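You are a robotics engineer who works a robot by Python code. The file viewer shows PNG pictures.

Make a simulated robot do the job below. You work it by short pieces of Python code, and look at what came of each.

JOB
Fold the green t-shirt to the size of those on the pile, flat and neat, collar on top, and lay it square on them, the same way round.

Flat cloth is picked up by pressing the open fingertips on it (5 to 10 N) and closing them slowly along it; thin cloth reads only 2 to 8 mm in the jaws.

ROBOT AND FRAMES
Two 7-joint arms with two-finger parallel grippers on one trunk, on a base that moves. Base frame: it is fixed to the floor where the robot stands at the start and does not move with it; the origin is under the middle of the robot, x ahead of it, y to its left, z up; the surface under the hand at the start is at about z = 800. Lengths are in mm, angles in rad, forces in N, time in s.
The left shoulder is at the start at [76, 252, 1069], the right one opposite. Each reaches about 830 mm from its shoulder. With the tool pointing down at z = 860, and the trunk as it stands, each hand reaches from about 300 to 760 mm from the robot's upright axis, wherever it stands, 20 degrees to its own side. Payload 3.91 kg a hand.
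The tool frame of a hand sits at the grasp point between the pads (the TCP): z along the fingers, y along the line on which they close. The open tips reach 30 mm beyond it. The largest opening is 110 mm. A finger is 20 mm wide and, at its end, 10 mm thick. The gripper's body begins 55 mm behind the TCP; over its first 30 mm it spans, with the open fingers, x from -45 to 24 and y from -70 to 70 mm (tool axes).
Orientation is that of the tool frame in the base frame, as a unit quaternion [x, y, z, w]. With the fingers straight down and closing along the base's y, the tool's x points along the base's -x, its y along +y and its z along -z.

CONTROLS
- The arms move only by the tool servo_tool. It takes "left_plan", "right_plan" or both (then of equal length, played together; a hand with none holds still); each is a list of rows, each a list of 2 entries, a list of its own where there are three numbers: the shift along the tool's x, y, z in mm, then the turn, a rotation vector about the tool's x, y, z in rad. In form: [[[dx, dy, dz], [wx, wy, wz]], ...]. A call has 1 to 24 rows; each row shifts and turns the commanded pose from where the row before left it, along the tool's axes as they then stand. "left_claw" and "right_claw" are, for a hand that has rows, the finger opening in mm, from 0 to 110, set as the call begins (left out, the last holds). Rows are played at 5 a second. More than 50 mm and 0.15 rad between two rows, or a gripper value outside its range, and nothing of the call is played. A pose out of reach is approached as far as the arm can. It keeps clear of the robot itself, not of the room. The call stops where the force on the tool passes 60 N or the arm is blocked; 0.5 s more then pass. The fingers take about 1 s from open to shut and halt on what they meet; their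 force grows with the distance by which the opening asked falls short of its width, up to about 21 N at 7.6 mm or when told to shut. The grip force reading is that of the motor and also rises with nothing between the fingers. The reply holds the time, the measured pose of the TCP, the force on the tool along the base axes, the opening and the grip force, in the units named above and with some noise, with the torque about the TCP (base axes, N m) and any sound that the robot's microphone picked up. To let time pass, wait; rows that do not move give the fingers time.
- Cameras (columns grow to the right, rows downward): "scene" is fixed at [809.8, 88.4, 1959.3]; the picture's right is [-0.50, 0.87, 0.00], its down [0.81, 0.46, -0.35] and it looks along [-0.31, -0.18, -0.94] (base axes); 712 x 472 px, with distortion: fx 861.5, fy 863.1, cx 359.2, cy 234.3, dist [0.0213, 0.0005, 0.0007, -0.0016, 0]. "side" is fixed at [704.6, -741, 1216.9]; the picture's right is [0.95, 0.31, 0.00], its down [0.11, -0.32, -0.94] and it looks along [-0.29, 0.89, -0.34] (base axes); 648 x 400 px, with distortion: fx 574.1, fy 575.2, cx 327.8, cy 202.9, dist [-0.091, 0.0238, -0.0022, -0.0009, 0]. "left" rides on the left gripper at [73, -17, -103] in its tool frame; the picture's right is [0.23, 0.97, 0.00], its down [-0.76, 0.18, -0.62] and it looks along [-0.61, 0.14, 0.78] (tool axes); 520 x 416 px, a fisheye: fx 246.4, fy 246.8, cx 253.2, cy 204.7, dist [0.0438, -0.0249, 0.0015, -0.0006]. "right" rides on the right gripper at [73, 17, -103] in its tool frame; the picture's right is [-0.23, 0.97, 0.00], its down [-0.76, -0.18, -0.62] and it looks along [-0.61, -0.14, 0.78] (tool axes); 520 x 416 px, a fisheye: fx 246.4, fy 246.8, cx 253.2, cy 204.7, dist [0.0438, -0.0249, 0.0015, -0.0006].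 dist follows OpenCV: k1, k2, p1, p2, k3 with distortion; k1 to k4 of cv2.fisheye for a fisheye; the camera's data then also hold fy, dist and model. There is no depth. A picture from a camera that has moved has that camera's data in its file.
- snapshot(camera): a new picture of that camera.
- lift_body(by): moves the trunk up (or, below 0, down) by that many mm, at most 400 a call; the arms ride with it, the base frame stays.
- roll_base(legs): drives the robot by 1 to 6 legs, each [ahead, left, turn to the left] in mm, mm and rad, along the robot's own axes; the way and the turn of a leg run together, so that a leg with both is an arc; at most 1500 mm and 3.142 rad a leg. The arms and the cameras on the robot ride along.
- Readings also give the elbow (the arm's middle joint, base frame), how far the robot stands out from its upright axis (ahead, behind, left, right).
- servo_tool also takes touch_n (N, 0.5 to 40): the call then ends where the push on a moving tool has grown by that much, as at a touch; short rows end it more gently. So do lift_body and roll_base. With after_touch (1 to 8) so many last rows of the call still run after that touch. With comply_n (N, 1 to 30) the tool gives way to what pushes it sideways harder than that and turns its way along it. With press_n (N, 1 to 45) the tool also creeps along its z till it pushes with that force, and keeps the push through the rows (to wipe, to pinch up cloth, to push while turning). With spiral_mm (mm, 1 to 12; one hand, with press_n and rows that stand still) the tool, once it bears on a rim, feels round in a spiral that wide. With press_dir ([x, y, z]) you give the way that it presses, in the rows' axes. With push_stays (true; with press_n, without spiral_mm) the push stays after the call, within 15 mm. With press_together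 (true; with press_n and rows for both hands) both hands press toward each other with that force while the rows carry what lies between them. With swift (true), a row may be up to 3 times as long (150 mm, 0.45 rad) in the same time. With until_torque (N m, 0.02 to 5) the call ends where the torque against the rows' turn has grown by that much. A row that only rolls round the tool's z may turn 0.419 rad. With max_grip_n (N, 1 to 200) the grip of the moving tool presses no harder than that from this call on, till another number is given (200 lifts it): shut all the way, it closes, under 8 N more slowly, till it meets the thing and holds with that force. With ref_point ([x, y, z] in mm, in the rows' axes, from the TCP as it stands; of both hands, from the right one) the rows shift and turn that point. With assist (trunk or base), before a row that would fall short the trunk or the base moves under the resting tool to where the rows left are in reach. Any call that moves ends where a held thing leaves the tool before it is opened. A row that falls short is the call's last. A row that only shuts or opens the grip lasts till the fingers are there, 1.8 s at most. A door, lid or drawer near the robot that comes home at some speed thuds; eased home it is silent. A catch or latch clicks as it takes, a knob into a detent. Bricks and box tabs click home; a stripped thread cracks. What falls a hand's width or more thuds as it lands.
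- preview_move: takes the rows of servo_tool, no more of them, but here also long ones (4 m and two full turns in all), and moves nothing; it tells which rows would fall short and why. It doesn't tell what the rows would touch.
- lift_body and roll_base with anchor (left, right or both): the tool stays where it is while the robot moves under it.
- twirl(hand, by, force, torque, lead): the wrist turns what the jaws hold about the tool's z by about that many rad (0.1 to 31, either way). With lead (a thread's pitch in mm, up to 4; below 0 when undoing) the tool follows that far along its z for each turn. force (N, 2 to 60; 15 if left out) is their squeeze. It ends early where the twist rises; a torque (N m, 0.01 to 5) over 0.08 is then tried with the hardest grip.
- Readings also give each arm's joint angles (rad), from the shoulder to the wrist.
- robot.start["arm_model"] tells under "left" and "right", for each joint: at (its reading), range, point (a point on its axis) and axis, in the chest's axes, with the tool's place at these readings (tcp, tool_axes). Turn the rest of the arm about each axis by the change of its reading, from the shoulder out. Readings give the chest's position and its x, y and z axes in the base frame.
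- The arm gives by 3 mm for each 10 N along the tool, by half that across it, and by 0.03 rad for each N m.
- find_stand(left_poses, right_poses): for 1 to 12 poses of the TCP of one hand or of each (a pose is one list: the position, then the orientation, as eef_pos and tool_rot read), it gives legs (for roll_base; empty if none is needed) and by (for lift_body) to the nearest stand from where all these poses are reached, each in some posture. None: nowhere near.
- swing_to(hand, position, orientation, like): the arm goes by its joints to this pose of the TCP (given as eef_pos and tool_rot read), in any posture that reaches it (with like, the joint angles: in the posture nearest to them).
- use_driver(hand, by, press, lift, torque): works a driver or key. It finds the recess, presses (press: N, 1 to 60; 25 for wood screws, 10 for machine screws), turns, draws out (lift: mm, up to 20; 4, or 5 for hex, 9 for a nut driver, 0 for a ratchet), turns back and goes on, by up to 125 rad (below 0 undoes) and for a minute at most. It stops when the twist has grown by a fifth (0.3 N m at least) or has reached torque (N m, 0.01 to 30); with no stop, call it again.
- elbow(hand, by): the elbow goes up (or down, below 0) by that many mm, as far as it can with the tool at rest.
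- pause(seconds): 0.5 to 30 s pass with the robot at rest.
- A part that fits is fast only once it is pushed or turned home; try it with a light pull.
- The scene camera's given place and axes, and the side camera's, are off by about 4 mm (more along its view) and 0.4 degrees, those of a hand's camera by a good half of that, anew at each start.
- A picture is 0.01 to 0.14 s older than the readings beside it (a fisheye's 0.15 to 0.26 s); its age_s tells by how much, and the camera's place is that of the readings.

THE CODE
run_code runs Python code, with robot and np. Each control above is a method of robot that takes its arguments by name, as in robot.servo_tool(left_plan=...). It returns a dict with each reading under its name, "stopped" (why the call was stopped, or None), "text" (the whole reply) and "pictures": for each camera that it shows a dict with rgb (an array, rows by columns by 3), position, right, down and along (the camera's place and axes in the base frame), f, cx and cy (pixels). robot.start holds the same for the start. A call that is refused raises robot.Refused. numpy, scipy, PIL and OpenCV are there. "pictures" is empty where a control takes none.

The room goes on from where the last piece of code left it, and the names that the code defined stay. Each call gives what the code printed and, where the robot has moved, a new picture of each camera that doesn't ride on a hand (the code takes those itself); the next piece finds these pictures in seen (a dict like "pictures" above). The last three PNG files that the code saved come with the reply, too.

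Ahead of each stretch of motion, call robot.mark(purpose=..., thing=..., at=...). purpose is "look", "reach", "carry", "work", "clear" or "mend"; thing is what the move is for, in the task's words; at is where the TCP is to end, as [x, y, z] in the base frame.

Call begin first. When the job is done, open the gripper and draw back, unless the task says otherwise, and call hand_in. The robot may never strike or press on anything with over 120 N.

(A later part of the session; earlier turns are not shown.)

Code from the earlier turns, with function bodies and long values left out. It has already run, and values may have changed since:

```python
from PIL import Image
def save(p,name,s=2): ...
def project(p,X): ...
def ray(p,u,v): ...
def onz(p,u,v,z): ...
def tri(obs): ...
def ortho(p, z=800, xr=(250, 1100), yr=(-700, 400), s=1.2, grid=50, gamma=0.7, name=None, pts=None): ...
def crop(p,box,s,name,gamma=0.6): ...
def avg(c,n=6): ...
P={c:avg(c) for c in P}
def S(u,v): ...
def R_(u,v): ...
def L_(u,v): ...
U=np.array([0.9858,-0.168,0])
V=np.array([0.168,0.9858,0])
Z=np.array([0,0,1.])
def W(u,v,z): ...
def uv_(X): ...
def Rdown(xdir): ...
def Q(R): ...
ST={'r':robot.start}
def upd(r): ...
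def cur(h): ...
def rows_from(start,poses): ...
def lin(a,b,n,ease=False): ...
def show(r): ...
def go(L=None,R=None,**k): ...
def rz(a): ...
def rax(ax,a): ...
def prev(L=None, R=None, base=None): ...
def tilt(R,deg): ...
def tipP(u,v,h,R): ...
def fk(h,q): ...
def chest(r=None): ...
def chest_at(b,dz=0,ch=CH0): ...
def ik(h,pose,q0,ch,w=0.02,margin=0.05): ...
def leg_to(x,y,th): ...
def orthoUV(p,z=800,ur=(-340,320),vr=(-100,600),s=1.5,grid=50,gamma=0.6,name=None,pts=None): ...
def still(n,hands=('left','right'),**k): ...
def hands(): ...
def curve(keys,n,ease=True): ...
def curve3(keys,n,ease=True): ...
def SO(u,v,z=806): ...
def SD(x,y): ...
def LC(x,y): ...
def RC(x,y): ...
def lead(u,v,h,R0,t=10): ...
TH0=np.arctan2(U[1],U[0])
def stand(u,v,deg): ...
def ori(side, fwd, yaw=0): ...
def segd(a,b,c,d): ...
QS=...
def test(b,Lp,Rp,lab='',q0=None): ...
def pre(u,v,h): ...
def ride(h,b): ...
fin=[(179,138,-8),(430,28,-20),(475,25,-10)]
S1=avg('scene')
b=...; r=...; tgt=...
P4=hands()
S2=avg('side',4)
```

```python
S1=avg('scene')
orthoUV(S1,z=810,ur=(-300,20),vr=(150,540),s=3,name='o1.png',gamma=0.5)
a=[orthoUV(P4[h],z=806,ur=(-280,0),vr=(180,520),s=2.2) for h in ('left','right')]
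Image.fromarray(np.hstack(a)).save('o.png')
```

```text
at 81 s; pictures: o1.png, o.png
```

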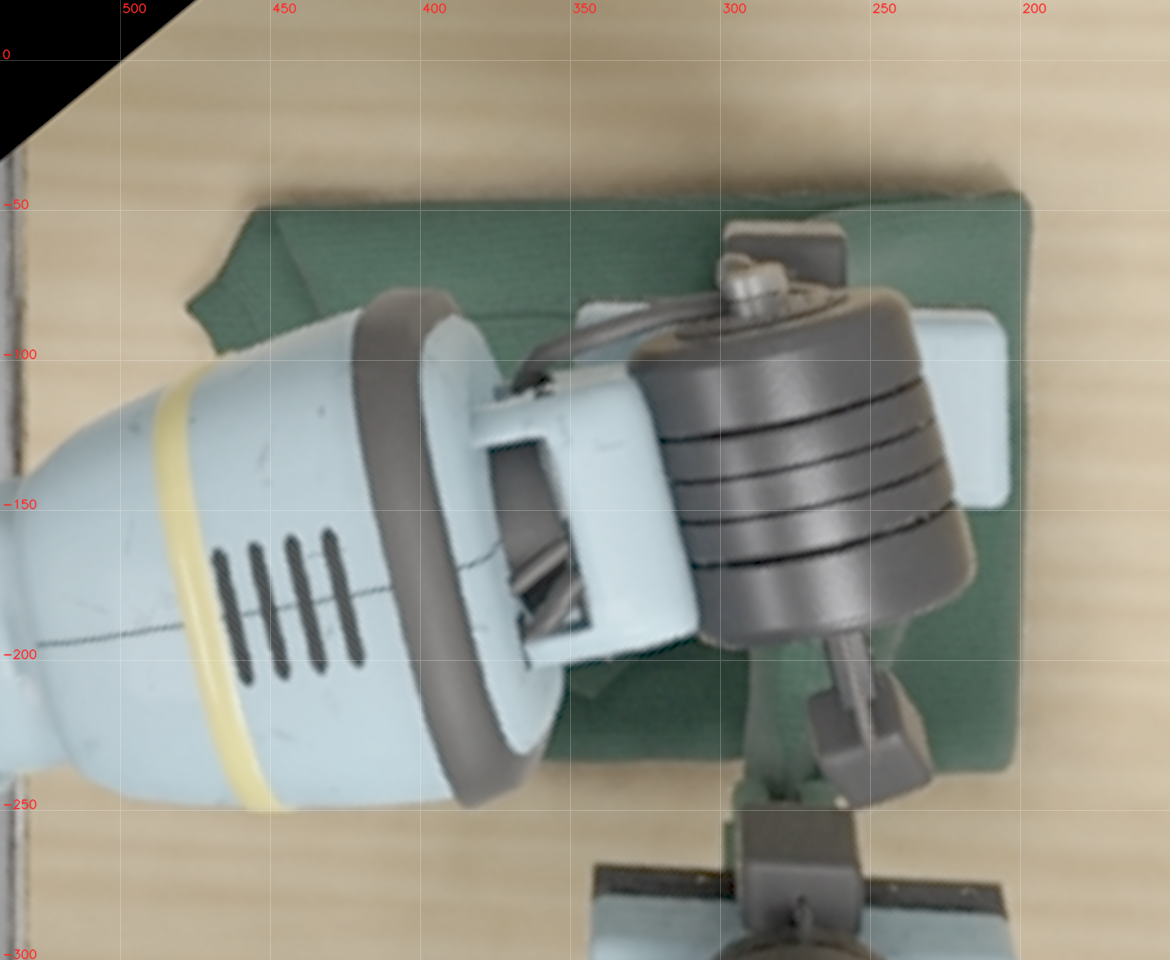

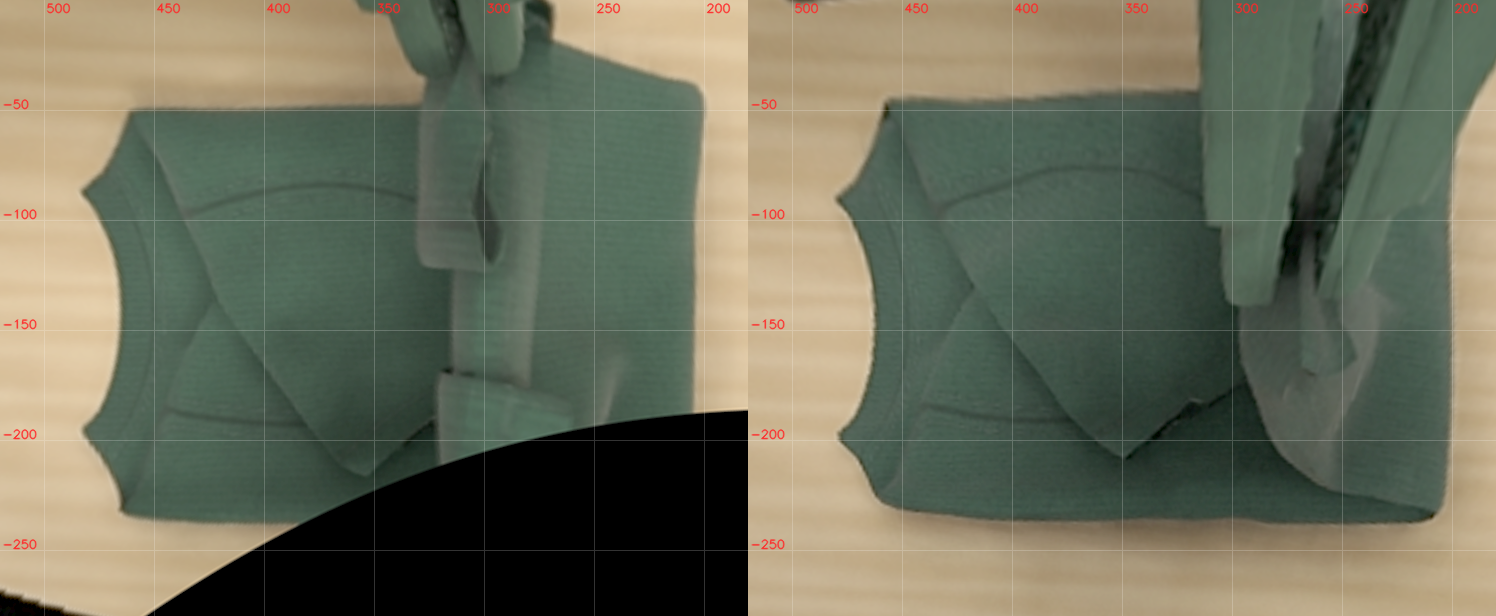

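```python
K=curve([(308,134,-8),(360,108,-14),(405,68,-20),(433,30,-24)],11)
L=[tipP(-72.5,v+3*(i+1)/11,h,ori(-5,f)) for i,(v,h,f) in enumerate(K)];R=[tipP(-212,v,h,ori(6,f)) for v,h,f in K]
r=prev(L,R)
if 'short' not in r['text']:
    robot.mark(purpose='work',thing='green t-shirt',at=L[-1][0].round().tolist())
    go(L,R);P4=hands();S1=avg('scene');S2=avg('side',4)
    orthoUV(S1,z=810,ur=(-300,20),vr=(150,540),s=3,name='o1.png',gamma=0.5)
```

```text
every row is in reach
t 84.1 stopped None
  left [582.6  93.8 857.2] uv [-69.6 448.  857.2] F [-0.4, -0.3, 0.3] gap 3.6 g 20.5 q [ 1.34  0.63 -1.09  1.62  1.3  -1.3   1.22] el [541.9, 465.9, 1017.2]
  right [438.5 114.9 857.6] uv [-215.2  444.6  857.6] F [-0.3, 0.1, 0.5] gap 7.8 g 7.3 q [ 1.75 -0.18 -1.8   1.5   1.16 -1.74  1.3 ] el [281.1, -67.2, 1097.0]
  base [63.4, 267.3, -0.581] chest [93.3, 249.9, 1181.4]
at 85 s; pictures: scene, side, l.png, r.png, o1.png
```

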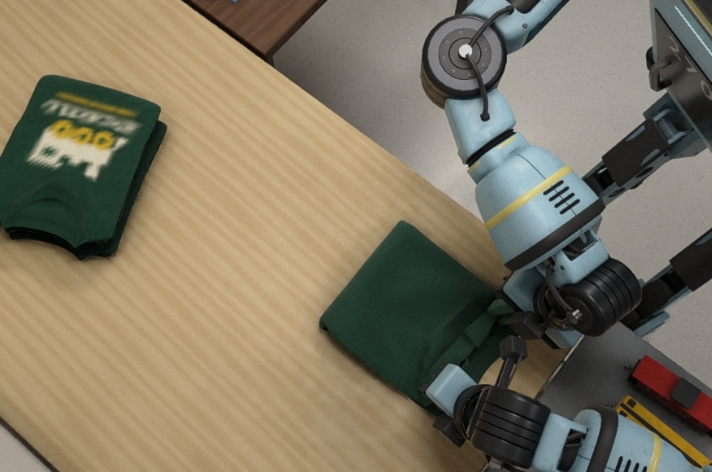

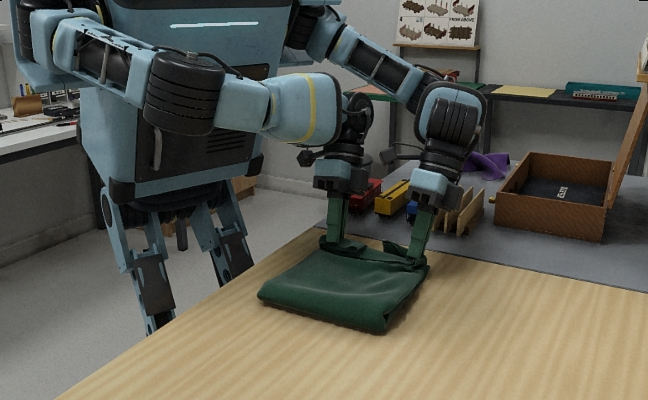

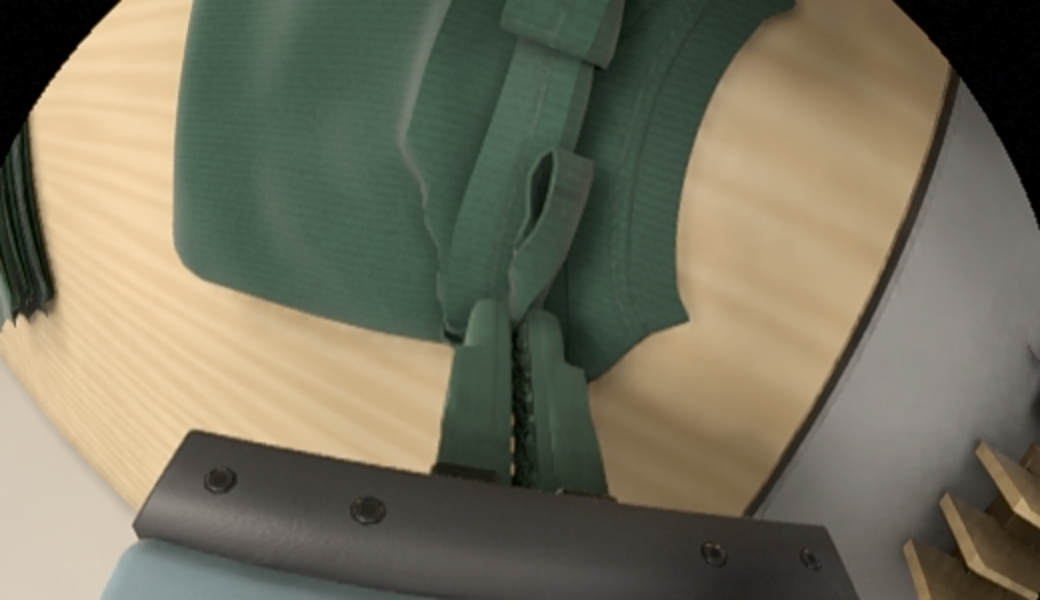

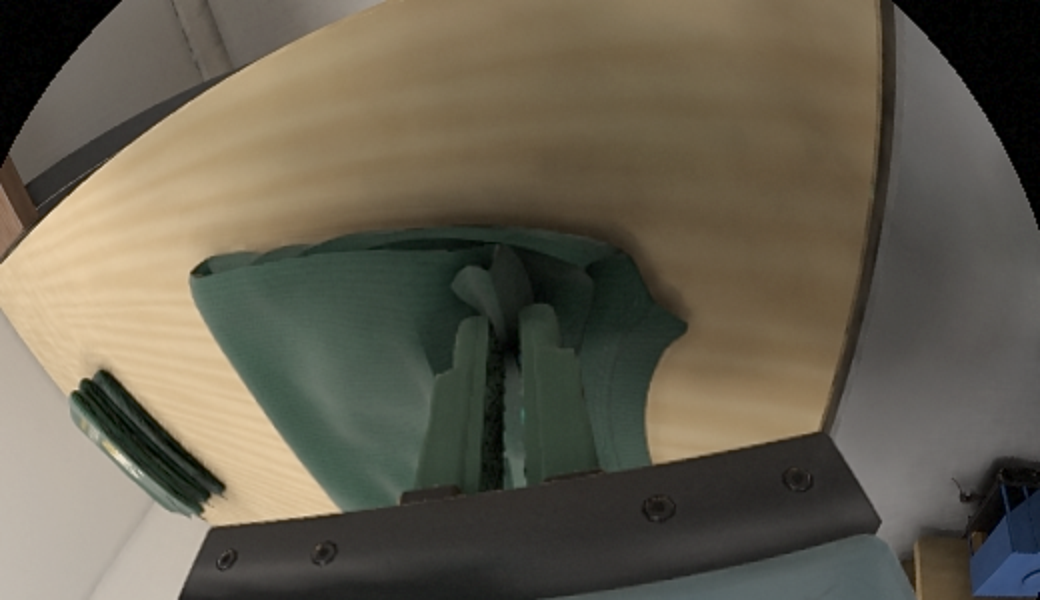

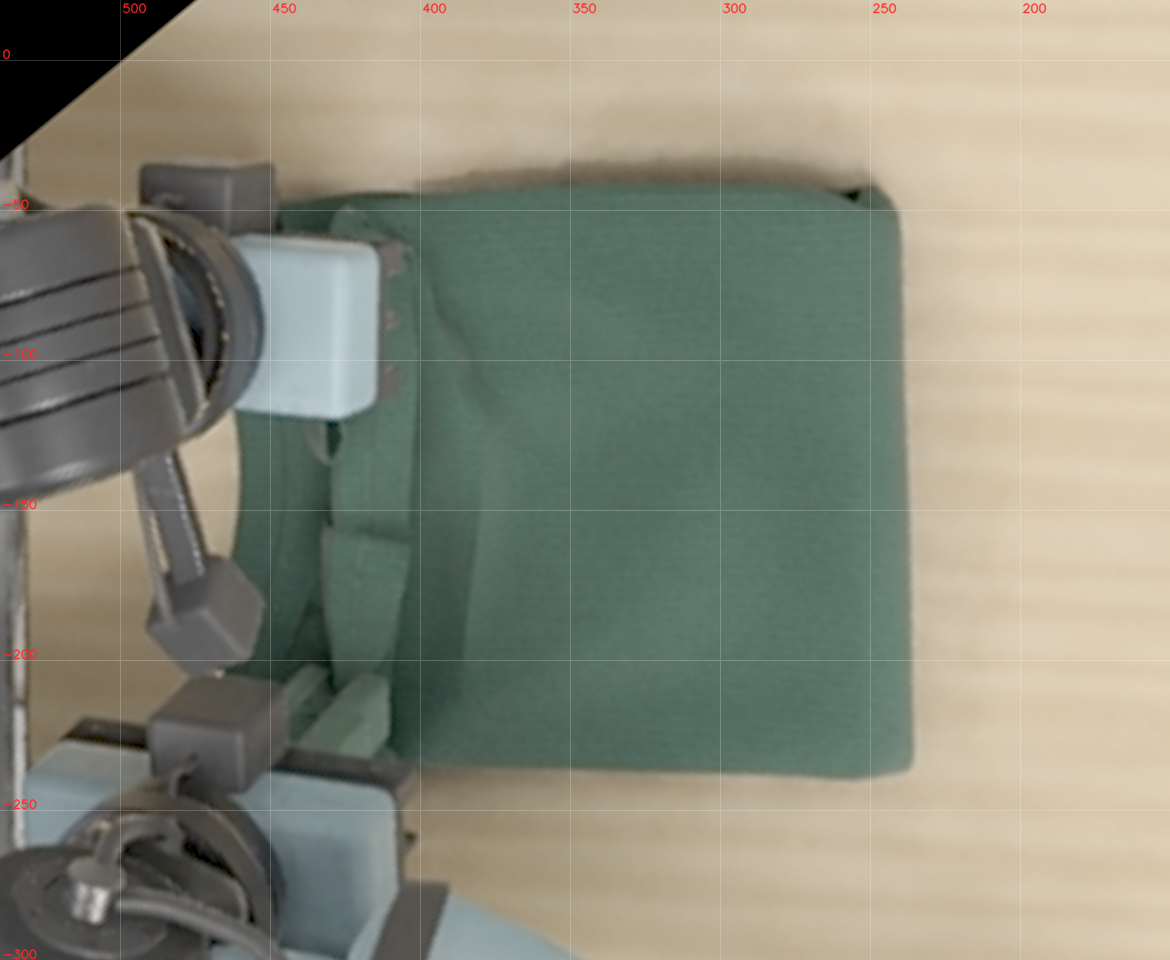

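```python
KL=[(435,28,-24),(435,29,-24),(437,33,-23),(440,42,-19),(440,55,-13),(432,68,-7),(420,76,-2)]
L=[tipP(-72.5,v,h,ori(-5,f)) for v,h,f in KL];R=[tipP(-212,v-3,h,ori(6,f)) for v,h,f in KL]
r=prev(L,R)
if 'short' not in r['text']:
    robot.mark(purpose='clear',thing='green t-shirt',at=L[-1][0].round().tolist())
    go(L,R,left_claw=40,right_claw=40);P4=hands();S1=avg('scene');S2=avg('side',6)
    crop(S2,(240,220,450,345),6,'a.png',0.45)
```

```text
every row is in reach
t 87.1 stopped None
  left [577.   66.8 906.4] uv [-70.6 420.4 906.4] F [-0.2, -0.1, 0.2] gap 39.6 g 0.1 q [ 1.58  0.4  -1.21  1.44  1.27 -1.7   1.37] el [552.9, 375.0, 1062.9]
  right [434.7  89.5 905.5] uv [-214.7  418.9  905.5] F [0.2, 0.3, -0.4] gap 39.6 g 0.1 q [ 1.76  0.1  -1.6   1.74  1.25 -1.57  1.23] el [240.7, -153.0, 1103.0]
  base [63.4, 267.4, -0.581] chest [93.3, 250.2, 1181.4]
at 87 s; pictures: scene, side, l.png, r.png, a.png
```

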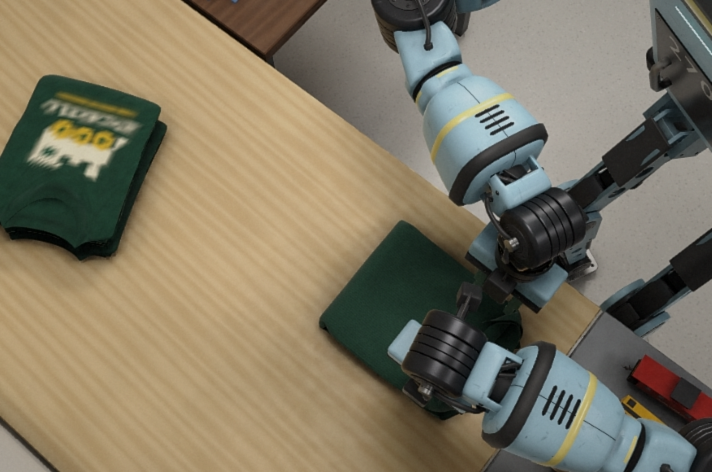

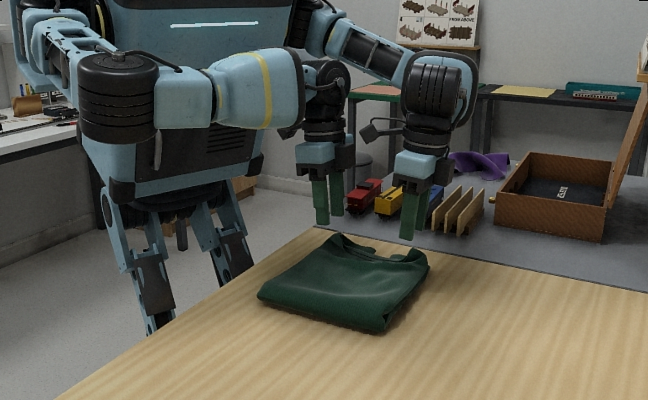

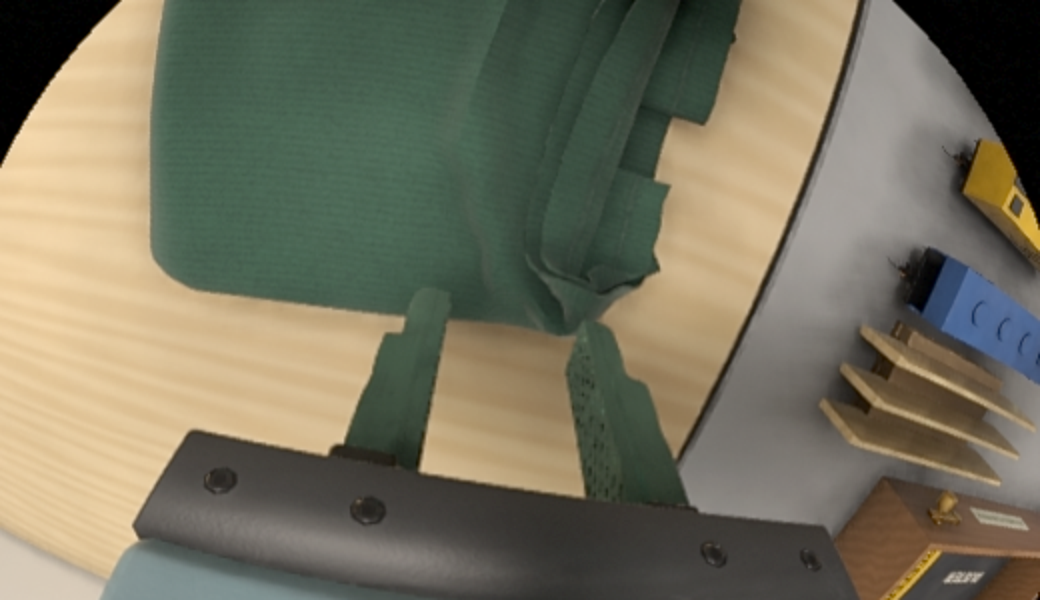

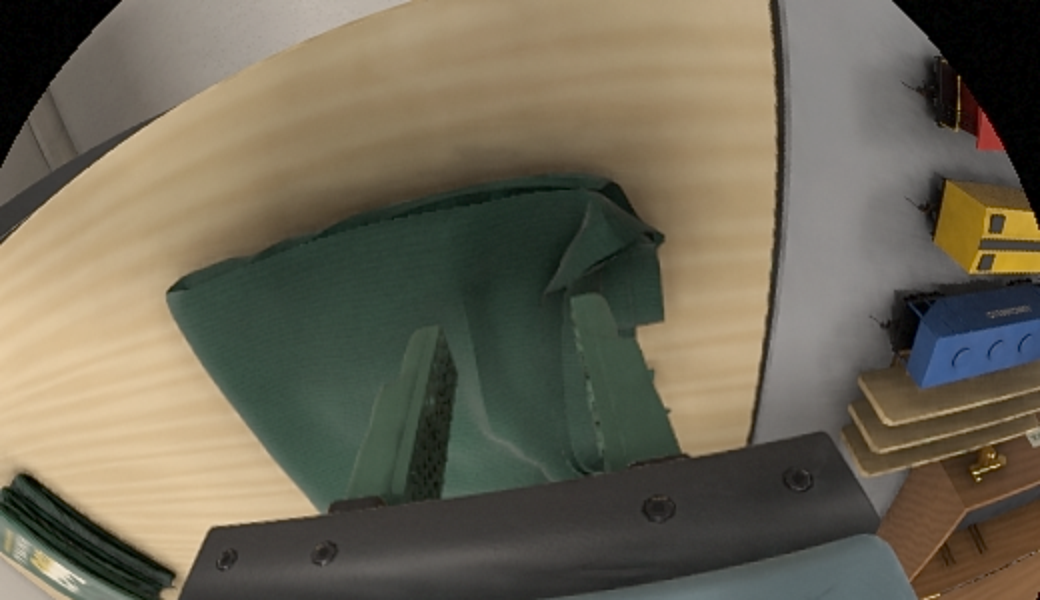

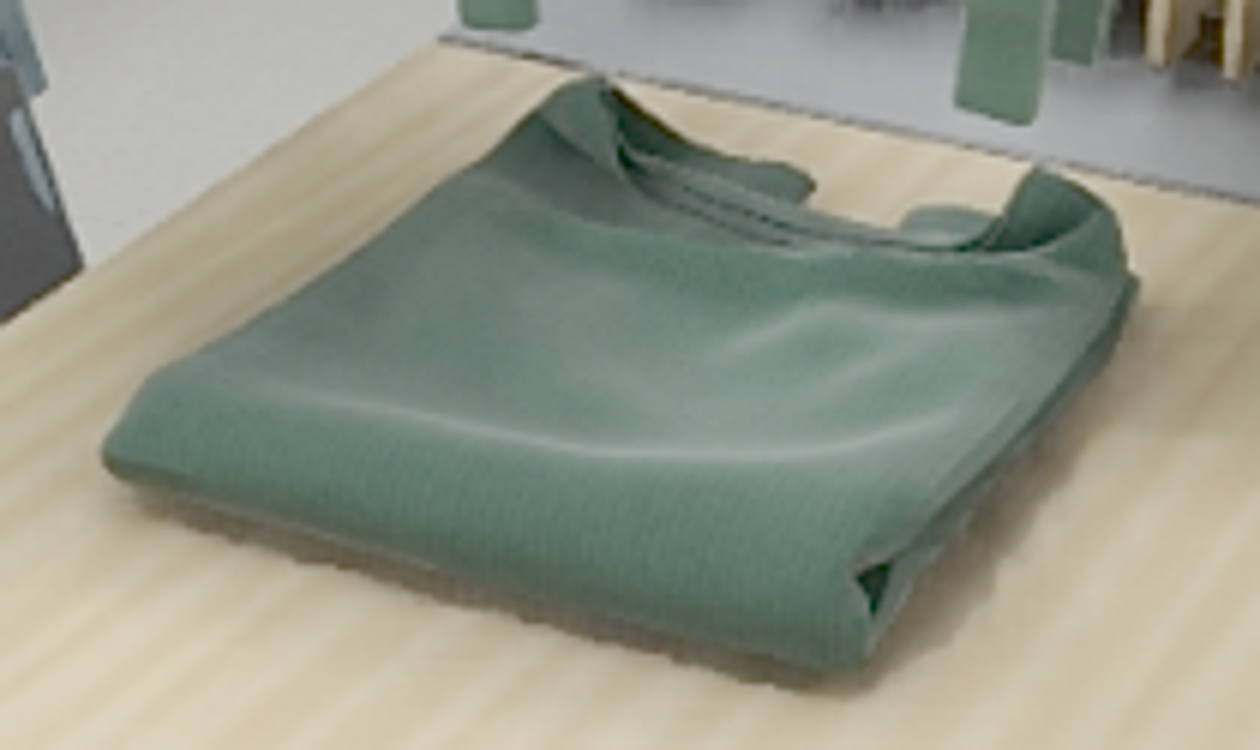

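```python
a=[orthoUV(P4[h],z=828,ur=(-260,-20),vr=(220,510),s=2.5,gamma=0.45) for h in ('left','right')]
Image.fromarray(np.hstack(a)).save('o.png')
crop(P4['left'],(200,0,400,190),6,'b.png',0.45);crop(P4['right'],(200,70,360,250),6,'c.png',0.45)
```

```text
at 87 s; pictures: o.png, b.png, c.png
```

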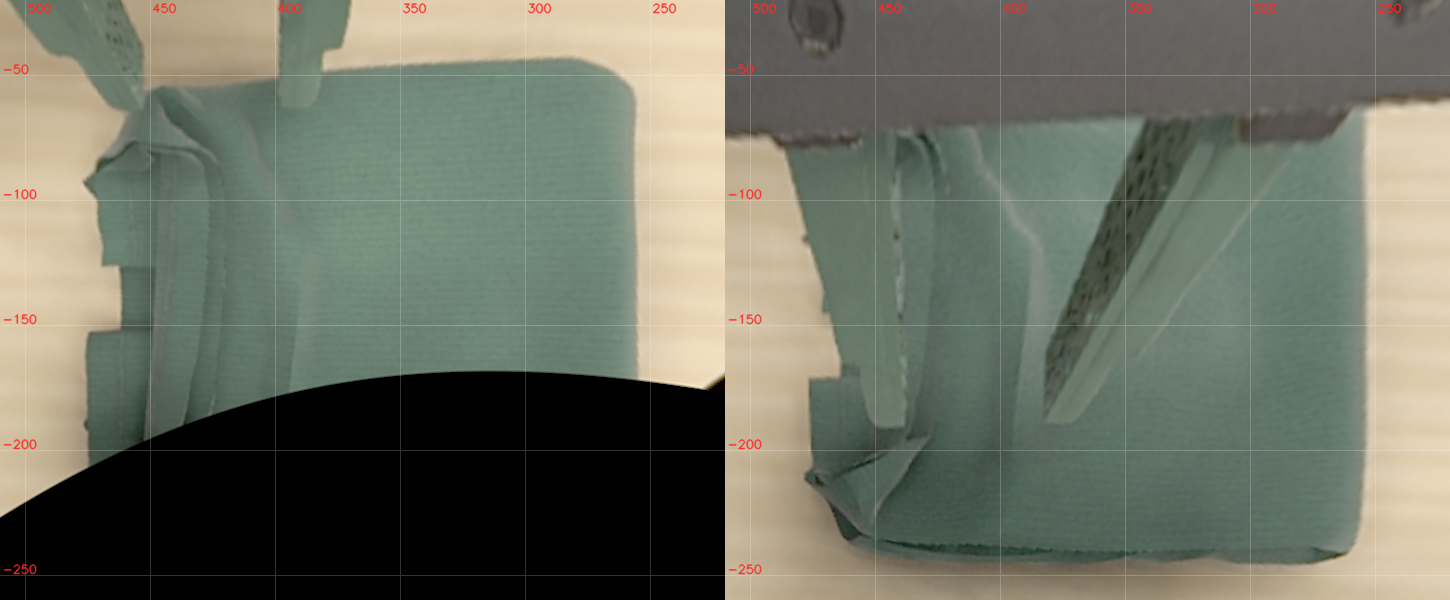

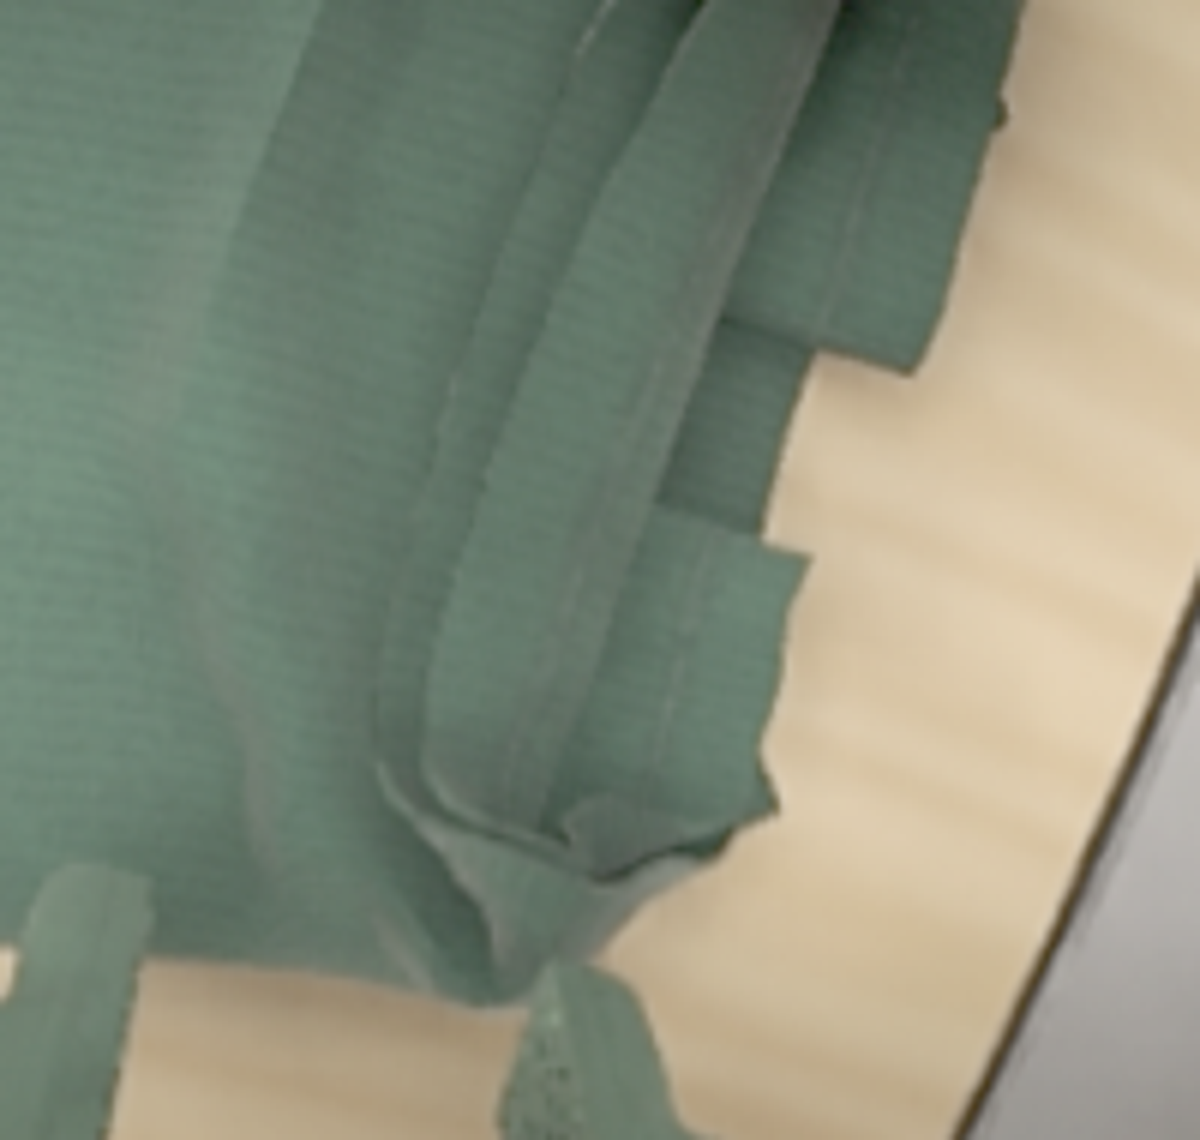

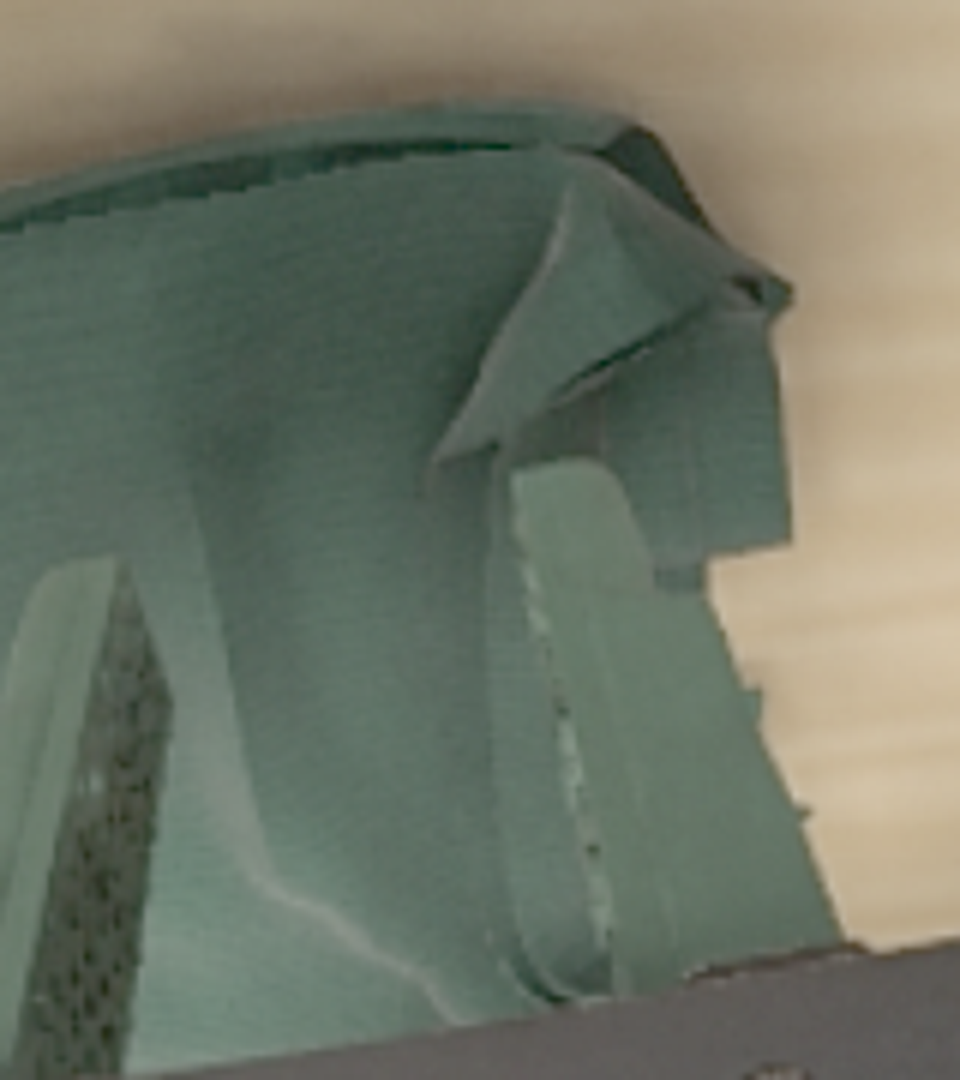

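```python
def leadV(u,v,h,side,t=14):
    a=np.radians(t);return tipP(u,v-30*np.cos(a),h+30*np.sin(a),ori(side,-t))
KK=[(406,31),(412,22),(422,20.5),(433,20),(444,19),(455,17.5),(465,15.5),(474,14.5),(481,16),(486,28),(486,55),(476,85),(455,105)]
L=lin(cur('left'),leadV(-88,405,48,-10),4,False)+[leadV(-88,v,h,-10) for v,h in KK]
R=lin(cur('right'),leadV(-203,410,48,10),4,False)+[leadV(-203,v+4*(v<440),h,10) for v,h in KK]
r=prev(L,R)
if 'short' not in r['text']:
    robot.mark(purpose='work',thing='green t-shirt',at=L[12][0].round().tolist())
    go(L,R);P4=hands();S1=avg('scene');S2=avg('side',6)
    crop(S2,(240,220,450,345),6,'a.png',0.45)
```

```text
every row is in reach
t 91.0 stopped None
  left [567.6  81.5 940.8] uv [-82.4 433.3 940.8] F [0.1, 0.0, 0.2] gap 39.6 g 0.1 q [ 1.52  0.53 -1.07  1.59  1.4  -1.62  1.34] el [558.0, 418.9, 1056.0]
  right [443.4 102.4 941.1] uv [-208.3  433.1  941.1] F [-0.1, 0.4, -0.1] gap 39.6 g 0.0 q [ 1.85 -0.04 -1.61  1.7   1.21 -1.74  1.29] el [268.0, -115.8, 1132.0]
  base [63.3, 267.3, -0.581] chest [93.1, 249.9, 1181.7]
at 91 s; pictures: scene, side, l.png, r.png, a.png
```

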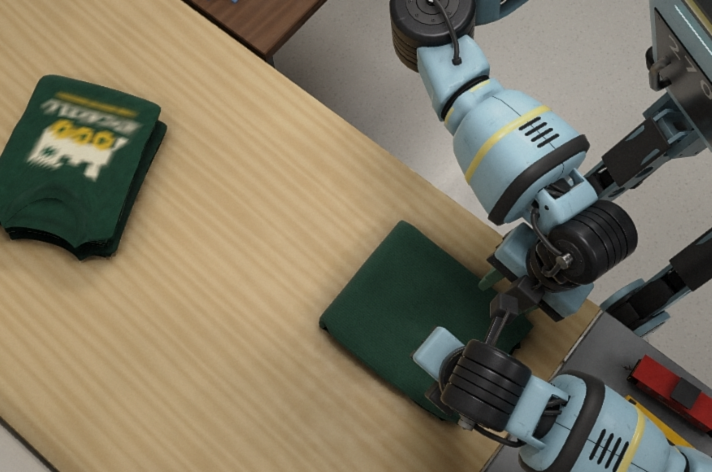

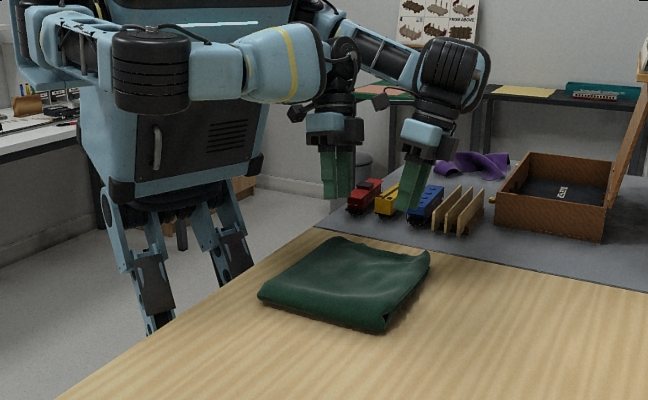

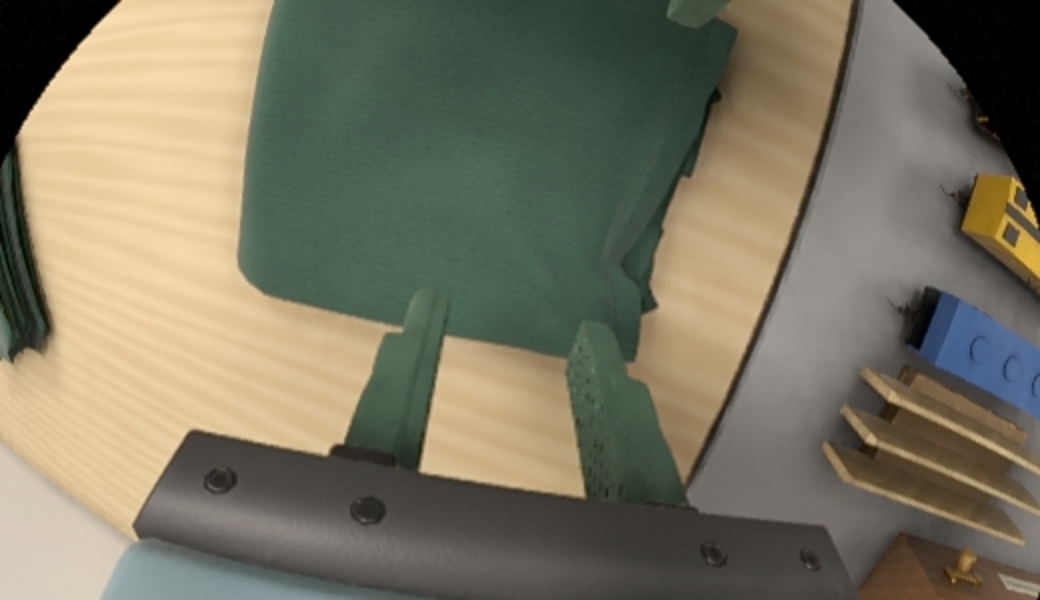

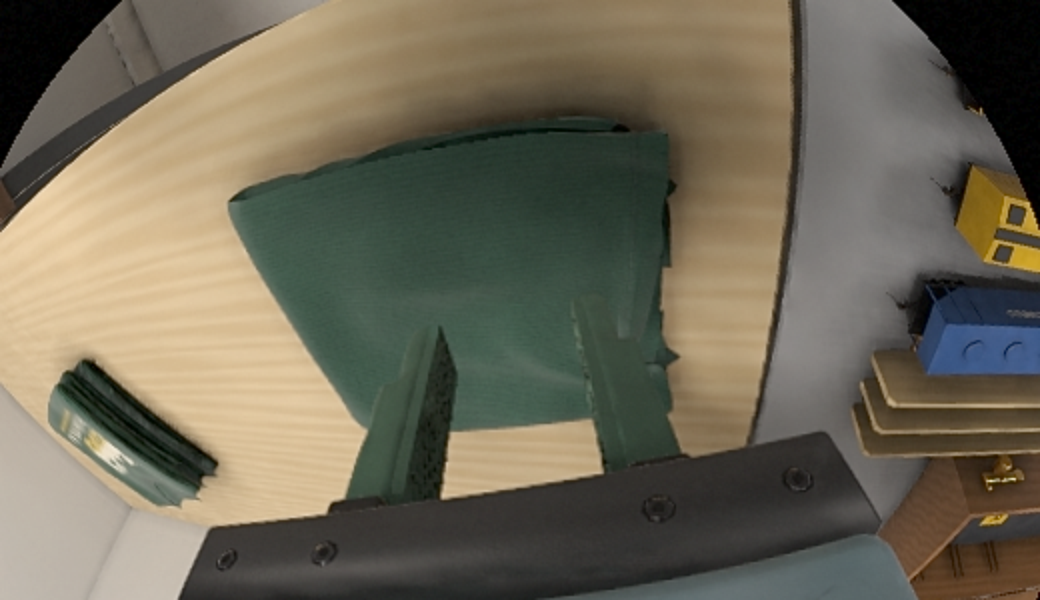

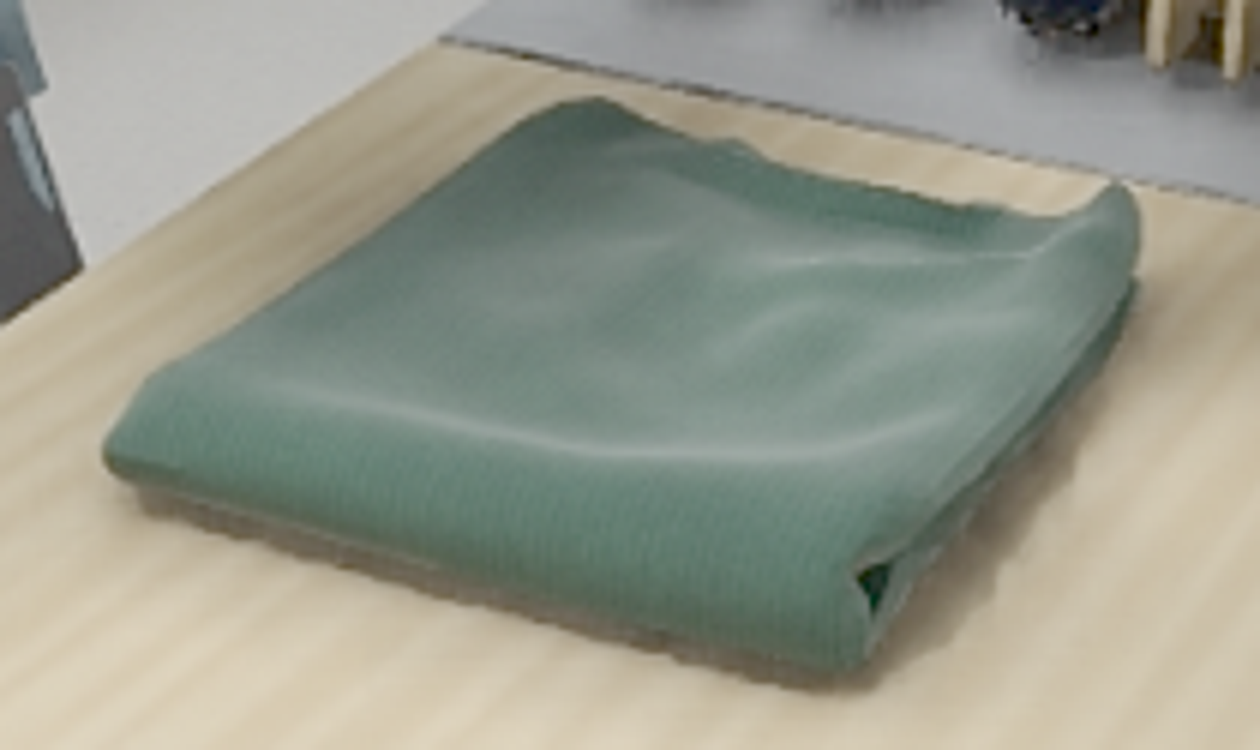

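```python
pa=np.radians(13.6);D=np.array([np.cos(pa),np.sin(pa),0]);Lf=np.array([-np.sin(pa),np.cos(pa),0])
def PW(d,l,z): return d*D+(l-650)*Lf+z*Z
def dl_(X): X=np.asarray(X,float);return np.array([X@D,X@Lf+650,X[2]]).round(1)
YAW=np.degrees(np.arctan2(Lf[1],Lf[0])-TH0);print(YAW,uv_(PW(405,0,0)))
FL=rz(np.pi)
def pair(c,yaw,fwd,half=73,sl=-5,sr=6):
    # c: middle between the fingertips; fwd>0: fingers point to the (turned) +V
    a=rz(np.radians(yaw))@U
    A=ori(sl,fwd,yaw)@FL;B=ori(sr,fwd,yaw)
    return (c+half*a-30*A[:,2],A),(c-half*a-30*B[:,2],B)
# after the turn the old +V points to -D, so fingers pointing to +D are fwd<0
print(rz(np.radians(YAW))@V@D)
lay=[(565,1075,-30),(500,1030,-30),(400,945,-28),(300,862,-25),(285,880,-20),(280,950,-10)]
QL0=np.array([1.8,0.1,-1.5,1.2,1.4,-1.5,0.5]);QR0=np.array([1.9,0.5,-1.6,1.2,1.4,-1.5,-1.2])
for ub,vb,hd in [(-540,130,-35),(-540,150,-45),(-500,140,-35),(-500,170,-45)]:
    print(ub,vb,hd)
    pp=[pair(PW(d,0,z),YAW,f) for d,z,f in lay]
    test(stand(ub,vb,hd),[p[0] for p in pp],[p[1] for p in pp],q0=(QL0,QR0))
print('pinch')
for ub,vb,hd in [(-590,380,-24),(-560,320,-24)]:
    pp=[pair(W(-142,v,z),y,f) for v,z,y,f in [(255,808,0,10),(290,900,0,0),(340,1080,0,0),(300,1090,50,0),(260,1090,100,-20)]]
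    test(stand(ub,vb,hd),[p[0] for p in pp],[p[1] for p in pp],q0=(np.array([1.8,0.1,-1.5,1.2,1.4,-1.5,-1.7]),QS[0]))
pp=[pair(PW(d,0,z),YAW,f) for d,z,f in lay]
r=robot.find_stand(left_poses=[p[0][0].tolist()+Q(p[0][1]) for p in pp],right_poses=[p[1][0].tolist()+Q(p[1][1]) for p in pp]);print(r['text'])
```

```text
113.27142996395624 [   0.6 -179.5    0. ]
-1.0000128199178249
-540 130 -35
 L [ 2.17  0.45 -1.6   1.37  1.21 -1.74  0.27] 0 R [ 2.06 -0.33 -1.3   0.19  1.67 -1.05 -2.11] 57 fore 156
 L [ 2.11  0.39 -1.62  1.51  1.19 -1.77  0.48] 0 R [ 2.01 -0.28 -1.31  0.19  1.69 -1.17 -2.19] 23 fore 150
 L [ 1.96  0.24 -1.66  1.57  1.15 -1.76  0.74] 0 R [ 1.91 -0.23 -1.3   0.08  1.7  -1.32 -2.38] 16 fore 132
 L [ 1.81  0.03 -1.71  1.5   1.08 -1.71  0.92] 0 R [ 1.78 -0.11 -1.31  0.08  1.7  -1.41 -2.53] 44 fore 120
 L [ 1.82  0.05 -1.65  1.52  1.14 -1.71  0.91] 0 R [ 1.82 -0.12 -1.35  0.08  1.66 -1.5  -2.47] 45 fore 118
 L [ 1.88  0.12 -1.48  1.58  1.3  -1.73  0.86] 0 R [ 1.95 -0.16 -1.41  0.08  1.61 -1.69 -2.35] 37 fore 120
-540 150 -45
 L [ 2.16  0.68 -1.58  1.53  1.19 -1.82  0.35] 0 R [ 2.07 -0.35 -1.57  0.39  1.92 -0.88 -2.07] 91 fore 160
 L [ 2.09  0.6  -1.6   1.65  1.19 -1.84  0.56] 0 R [ 2.02 -0.35 -1.57  0.3   1.95 -1.   -2.18] 53 fore 150
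 L [ 1.94  0.43 -1.63  1.7   1.15 -1.82  0.83] 0 R [ 1.91 -0.32 -1.58  0.19  1.96 -1.17 -2.36] 12 fore 134
 L [ 1.79  0.21 -1.68  1.6   1.08 -1.76  1.01] 0 R [ 1.79 -0.25 -1.59  0.08  1.96 -1.28 -2.56] 16 fore 115
 L [ 1.8   0.22 -1.62  1.63  1.14 -1.75  1.  ] 0 R [ 1.83 -0.26 -1.63  0.08  1.92 -1.37 -2.5 ] 17 fore 113
 L [ 1.86  0.3  -1.45  1.69  1.3  -1.76  0.96] 0 R [ 1.97 -0.3  -1.68  0.08  1.88 -1.55 -2.39] 9 fore 117
-500 140 -35
 L [ 2.17  0.43 -1.59  1.48  1.23 -1.8   0.39] 0 R [ 2.08 -0.3  -1.29  0.19  1.69 -1.16 -2.14] 35 fore 153
 L [ 2.1   0.35 -1.61  1.58  1.22 -1.82  0.58] 0 R [ 2.02 -0.24 -1.29  0.19  1.7  -1.28 -2.22] 3 fore 146
 L [ 1.96  0.17 -1.65  1.61  1.17 -1.8   0.83] 0 R [ 1.91 -0.18 -1.29  0.08  1.71 -1.42 -2.42] 34 fore 126
 L [ 1.8  -0.05 -1.72  1.49  1.1  -1.74  0.99] 0 R [ 1.77 -0.06 -1.29  0.08  1.71 -1.5  -2.59] 60 fore 114
 L [ 1.81 -0.03 -1.65  1.52  1.15 -1.73  0.99] 0 R [ 1.81 -0.07 -1.33  0.08  1.67 -1.58 -2.53] 61 fore 110
 L [ 1.87  0.04 -1.48  1.59  1.3  -1.75  0.94] 0 R [ 1.95 -0.12 -1.4   0.08  1.6  -1.77 -2.4 ] 54 fore 112
-500 170 -45
 L [ 2.17  0.62 -1.58  1.58  1.23 -1.87  0.46] 0 R [ 2.08 -0.35 -1.56  0.32  1.96 -0.99 -2.14] 66 fore 154
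 L [ 2.09  0.52 -1.59  1.67  1.22 -1.88  0.66] 0 R [ 2.04 -0.35 -1.57  0.22  1.99 -1.12 -2.26] 33 fore 141
 L [ 1.94  0.33 -1.63  1.68  1.18 -1.85  0.91] 0 R [ 1.93 -0.11 -1.63  0.5   1.98 -1.17 -2.26] 0 fore 148
 L [ 1.79  0.09 -1.69  1.54  1.11 -1.78  1.06] 0 R [ 1.85  0.25 -1.73  1.02  1.88 -1.01 -2.13] 0 fore 165
 L [ 1.8   0.11 -1.62  1.57  1.15 -1.77  1.06] 0 R [ 1.91  0.25 -1.75  1.04  1.88 -1.1  -2.08] 0 fore 166
 L [ 1.86  0.19 -1.46  1.64  1.3  -1.78  1.03] 0 R [ 2.05  0.16 -1.77  0.94  1.92 -1.35 -2.03] 0 fore 164
pinch
 L [ 1.7   0.25 -1.6   1.23  1.41 -1.58 -1.72] 0 R [ 1.68  0.27 -1.71  1.83  1.21 -1.24  1.2 ] 0 fore 183
 L [ 1.79  0.51 -1.47  1.58  1.5  -1.59 -1.66] 0 R [ 1.87  0.08 -1.64  1.84  1.35 -1.5   1.35] 0 fore 185
 L [ 2.06  0.62 -1.31  1.65  1.76 -1.88 -1.64] 0 R [ 2.15 -0.08 -1.35  1.68  1.67 -1.73  1.37] 0 fore 185
 L [ 2.11  0.72 -1.34  1.83  1.82 -1.79 -0.69] 0 R [ 2.07  0.16 -1.27  1.7   1.68 -1.77  0.28] 0 fore 188
 L [ 2.21  0.58 -1.4   2.19  1.57 -1.83  0.59] 0 R [ 2.03  0.34 -1.27  1.74  1.5  -1.56 -0.78] 0 fore 188
 L [ 1.69  0.45 -1.62  1.56  1.4  -1.57 -1.59] 0 R [ 1.65  0.14 -1.73  1.87  1.13 -1.29  1.38] 0 fore 187
 L [ 1.79  0.7  -1.49  1.85  1.51 -1.57 -1.58] 0 R [ 1.83 -0.07 -1.62  1.84  1.32 -1.56  1.5 ] 0 fore 187
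 L [ 2.07  0.81 -1.31  1.89  1.84 -1.87 -1.58] 0 R [ 2.11 -0.25 -1.29  1.65  1.62 -1.8   1.5 ] 0 fore 187
 L [ 2.15  0.91 -1.34  2.04  1.9  -1.78 -0.66] 0 R [ 2.02  0.02 -1.21  1.75  1.64 -1.83  0.46] 0 fore 188
 L [ 2.29  0.74 -1.4   2.4   1.68 -1.8   0.66] 0 R [ 2.    0.23 -1.22  1.83  1.45 -1.63 -0.59] 0 fore 188
legs: None
by: None
at 91 s; pictures: scene, side
```

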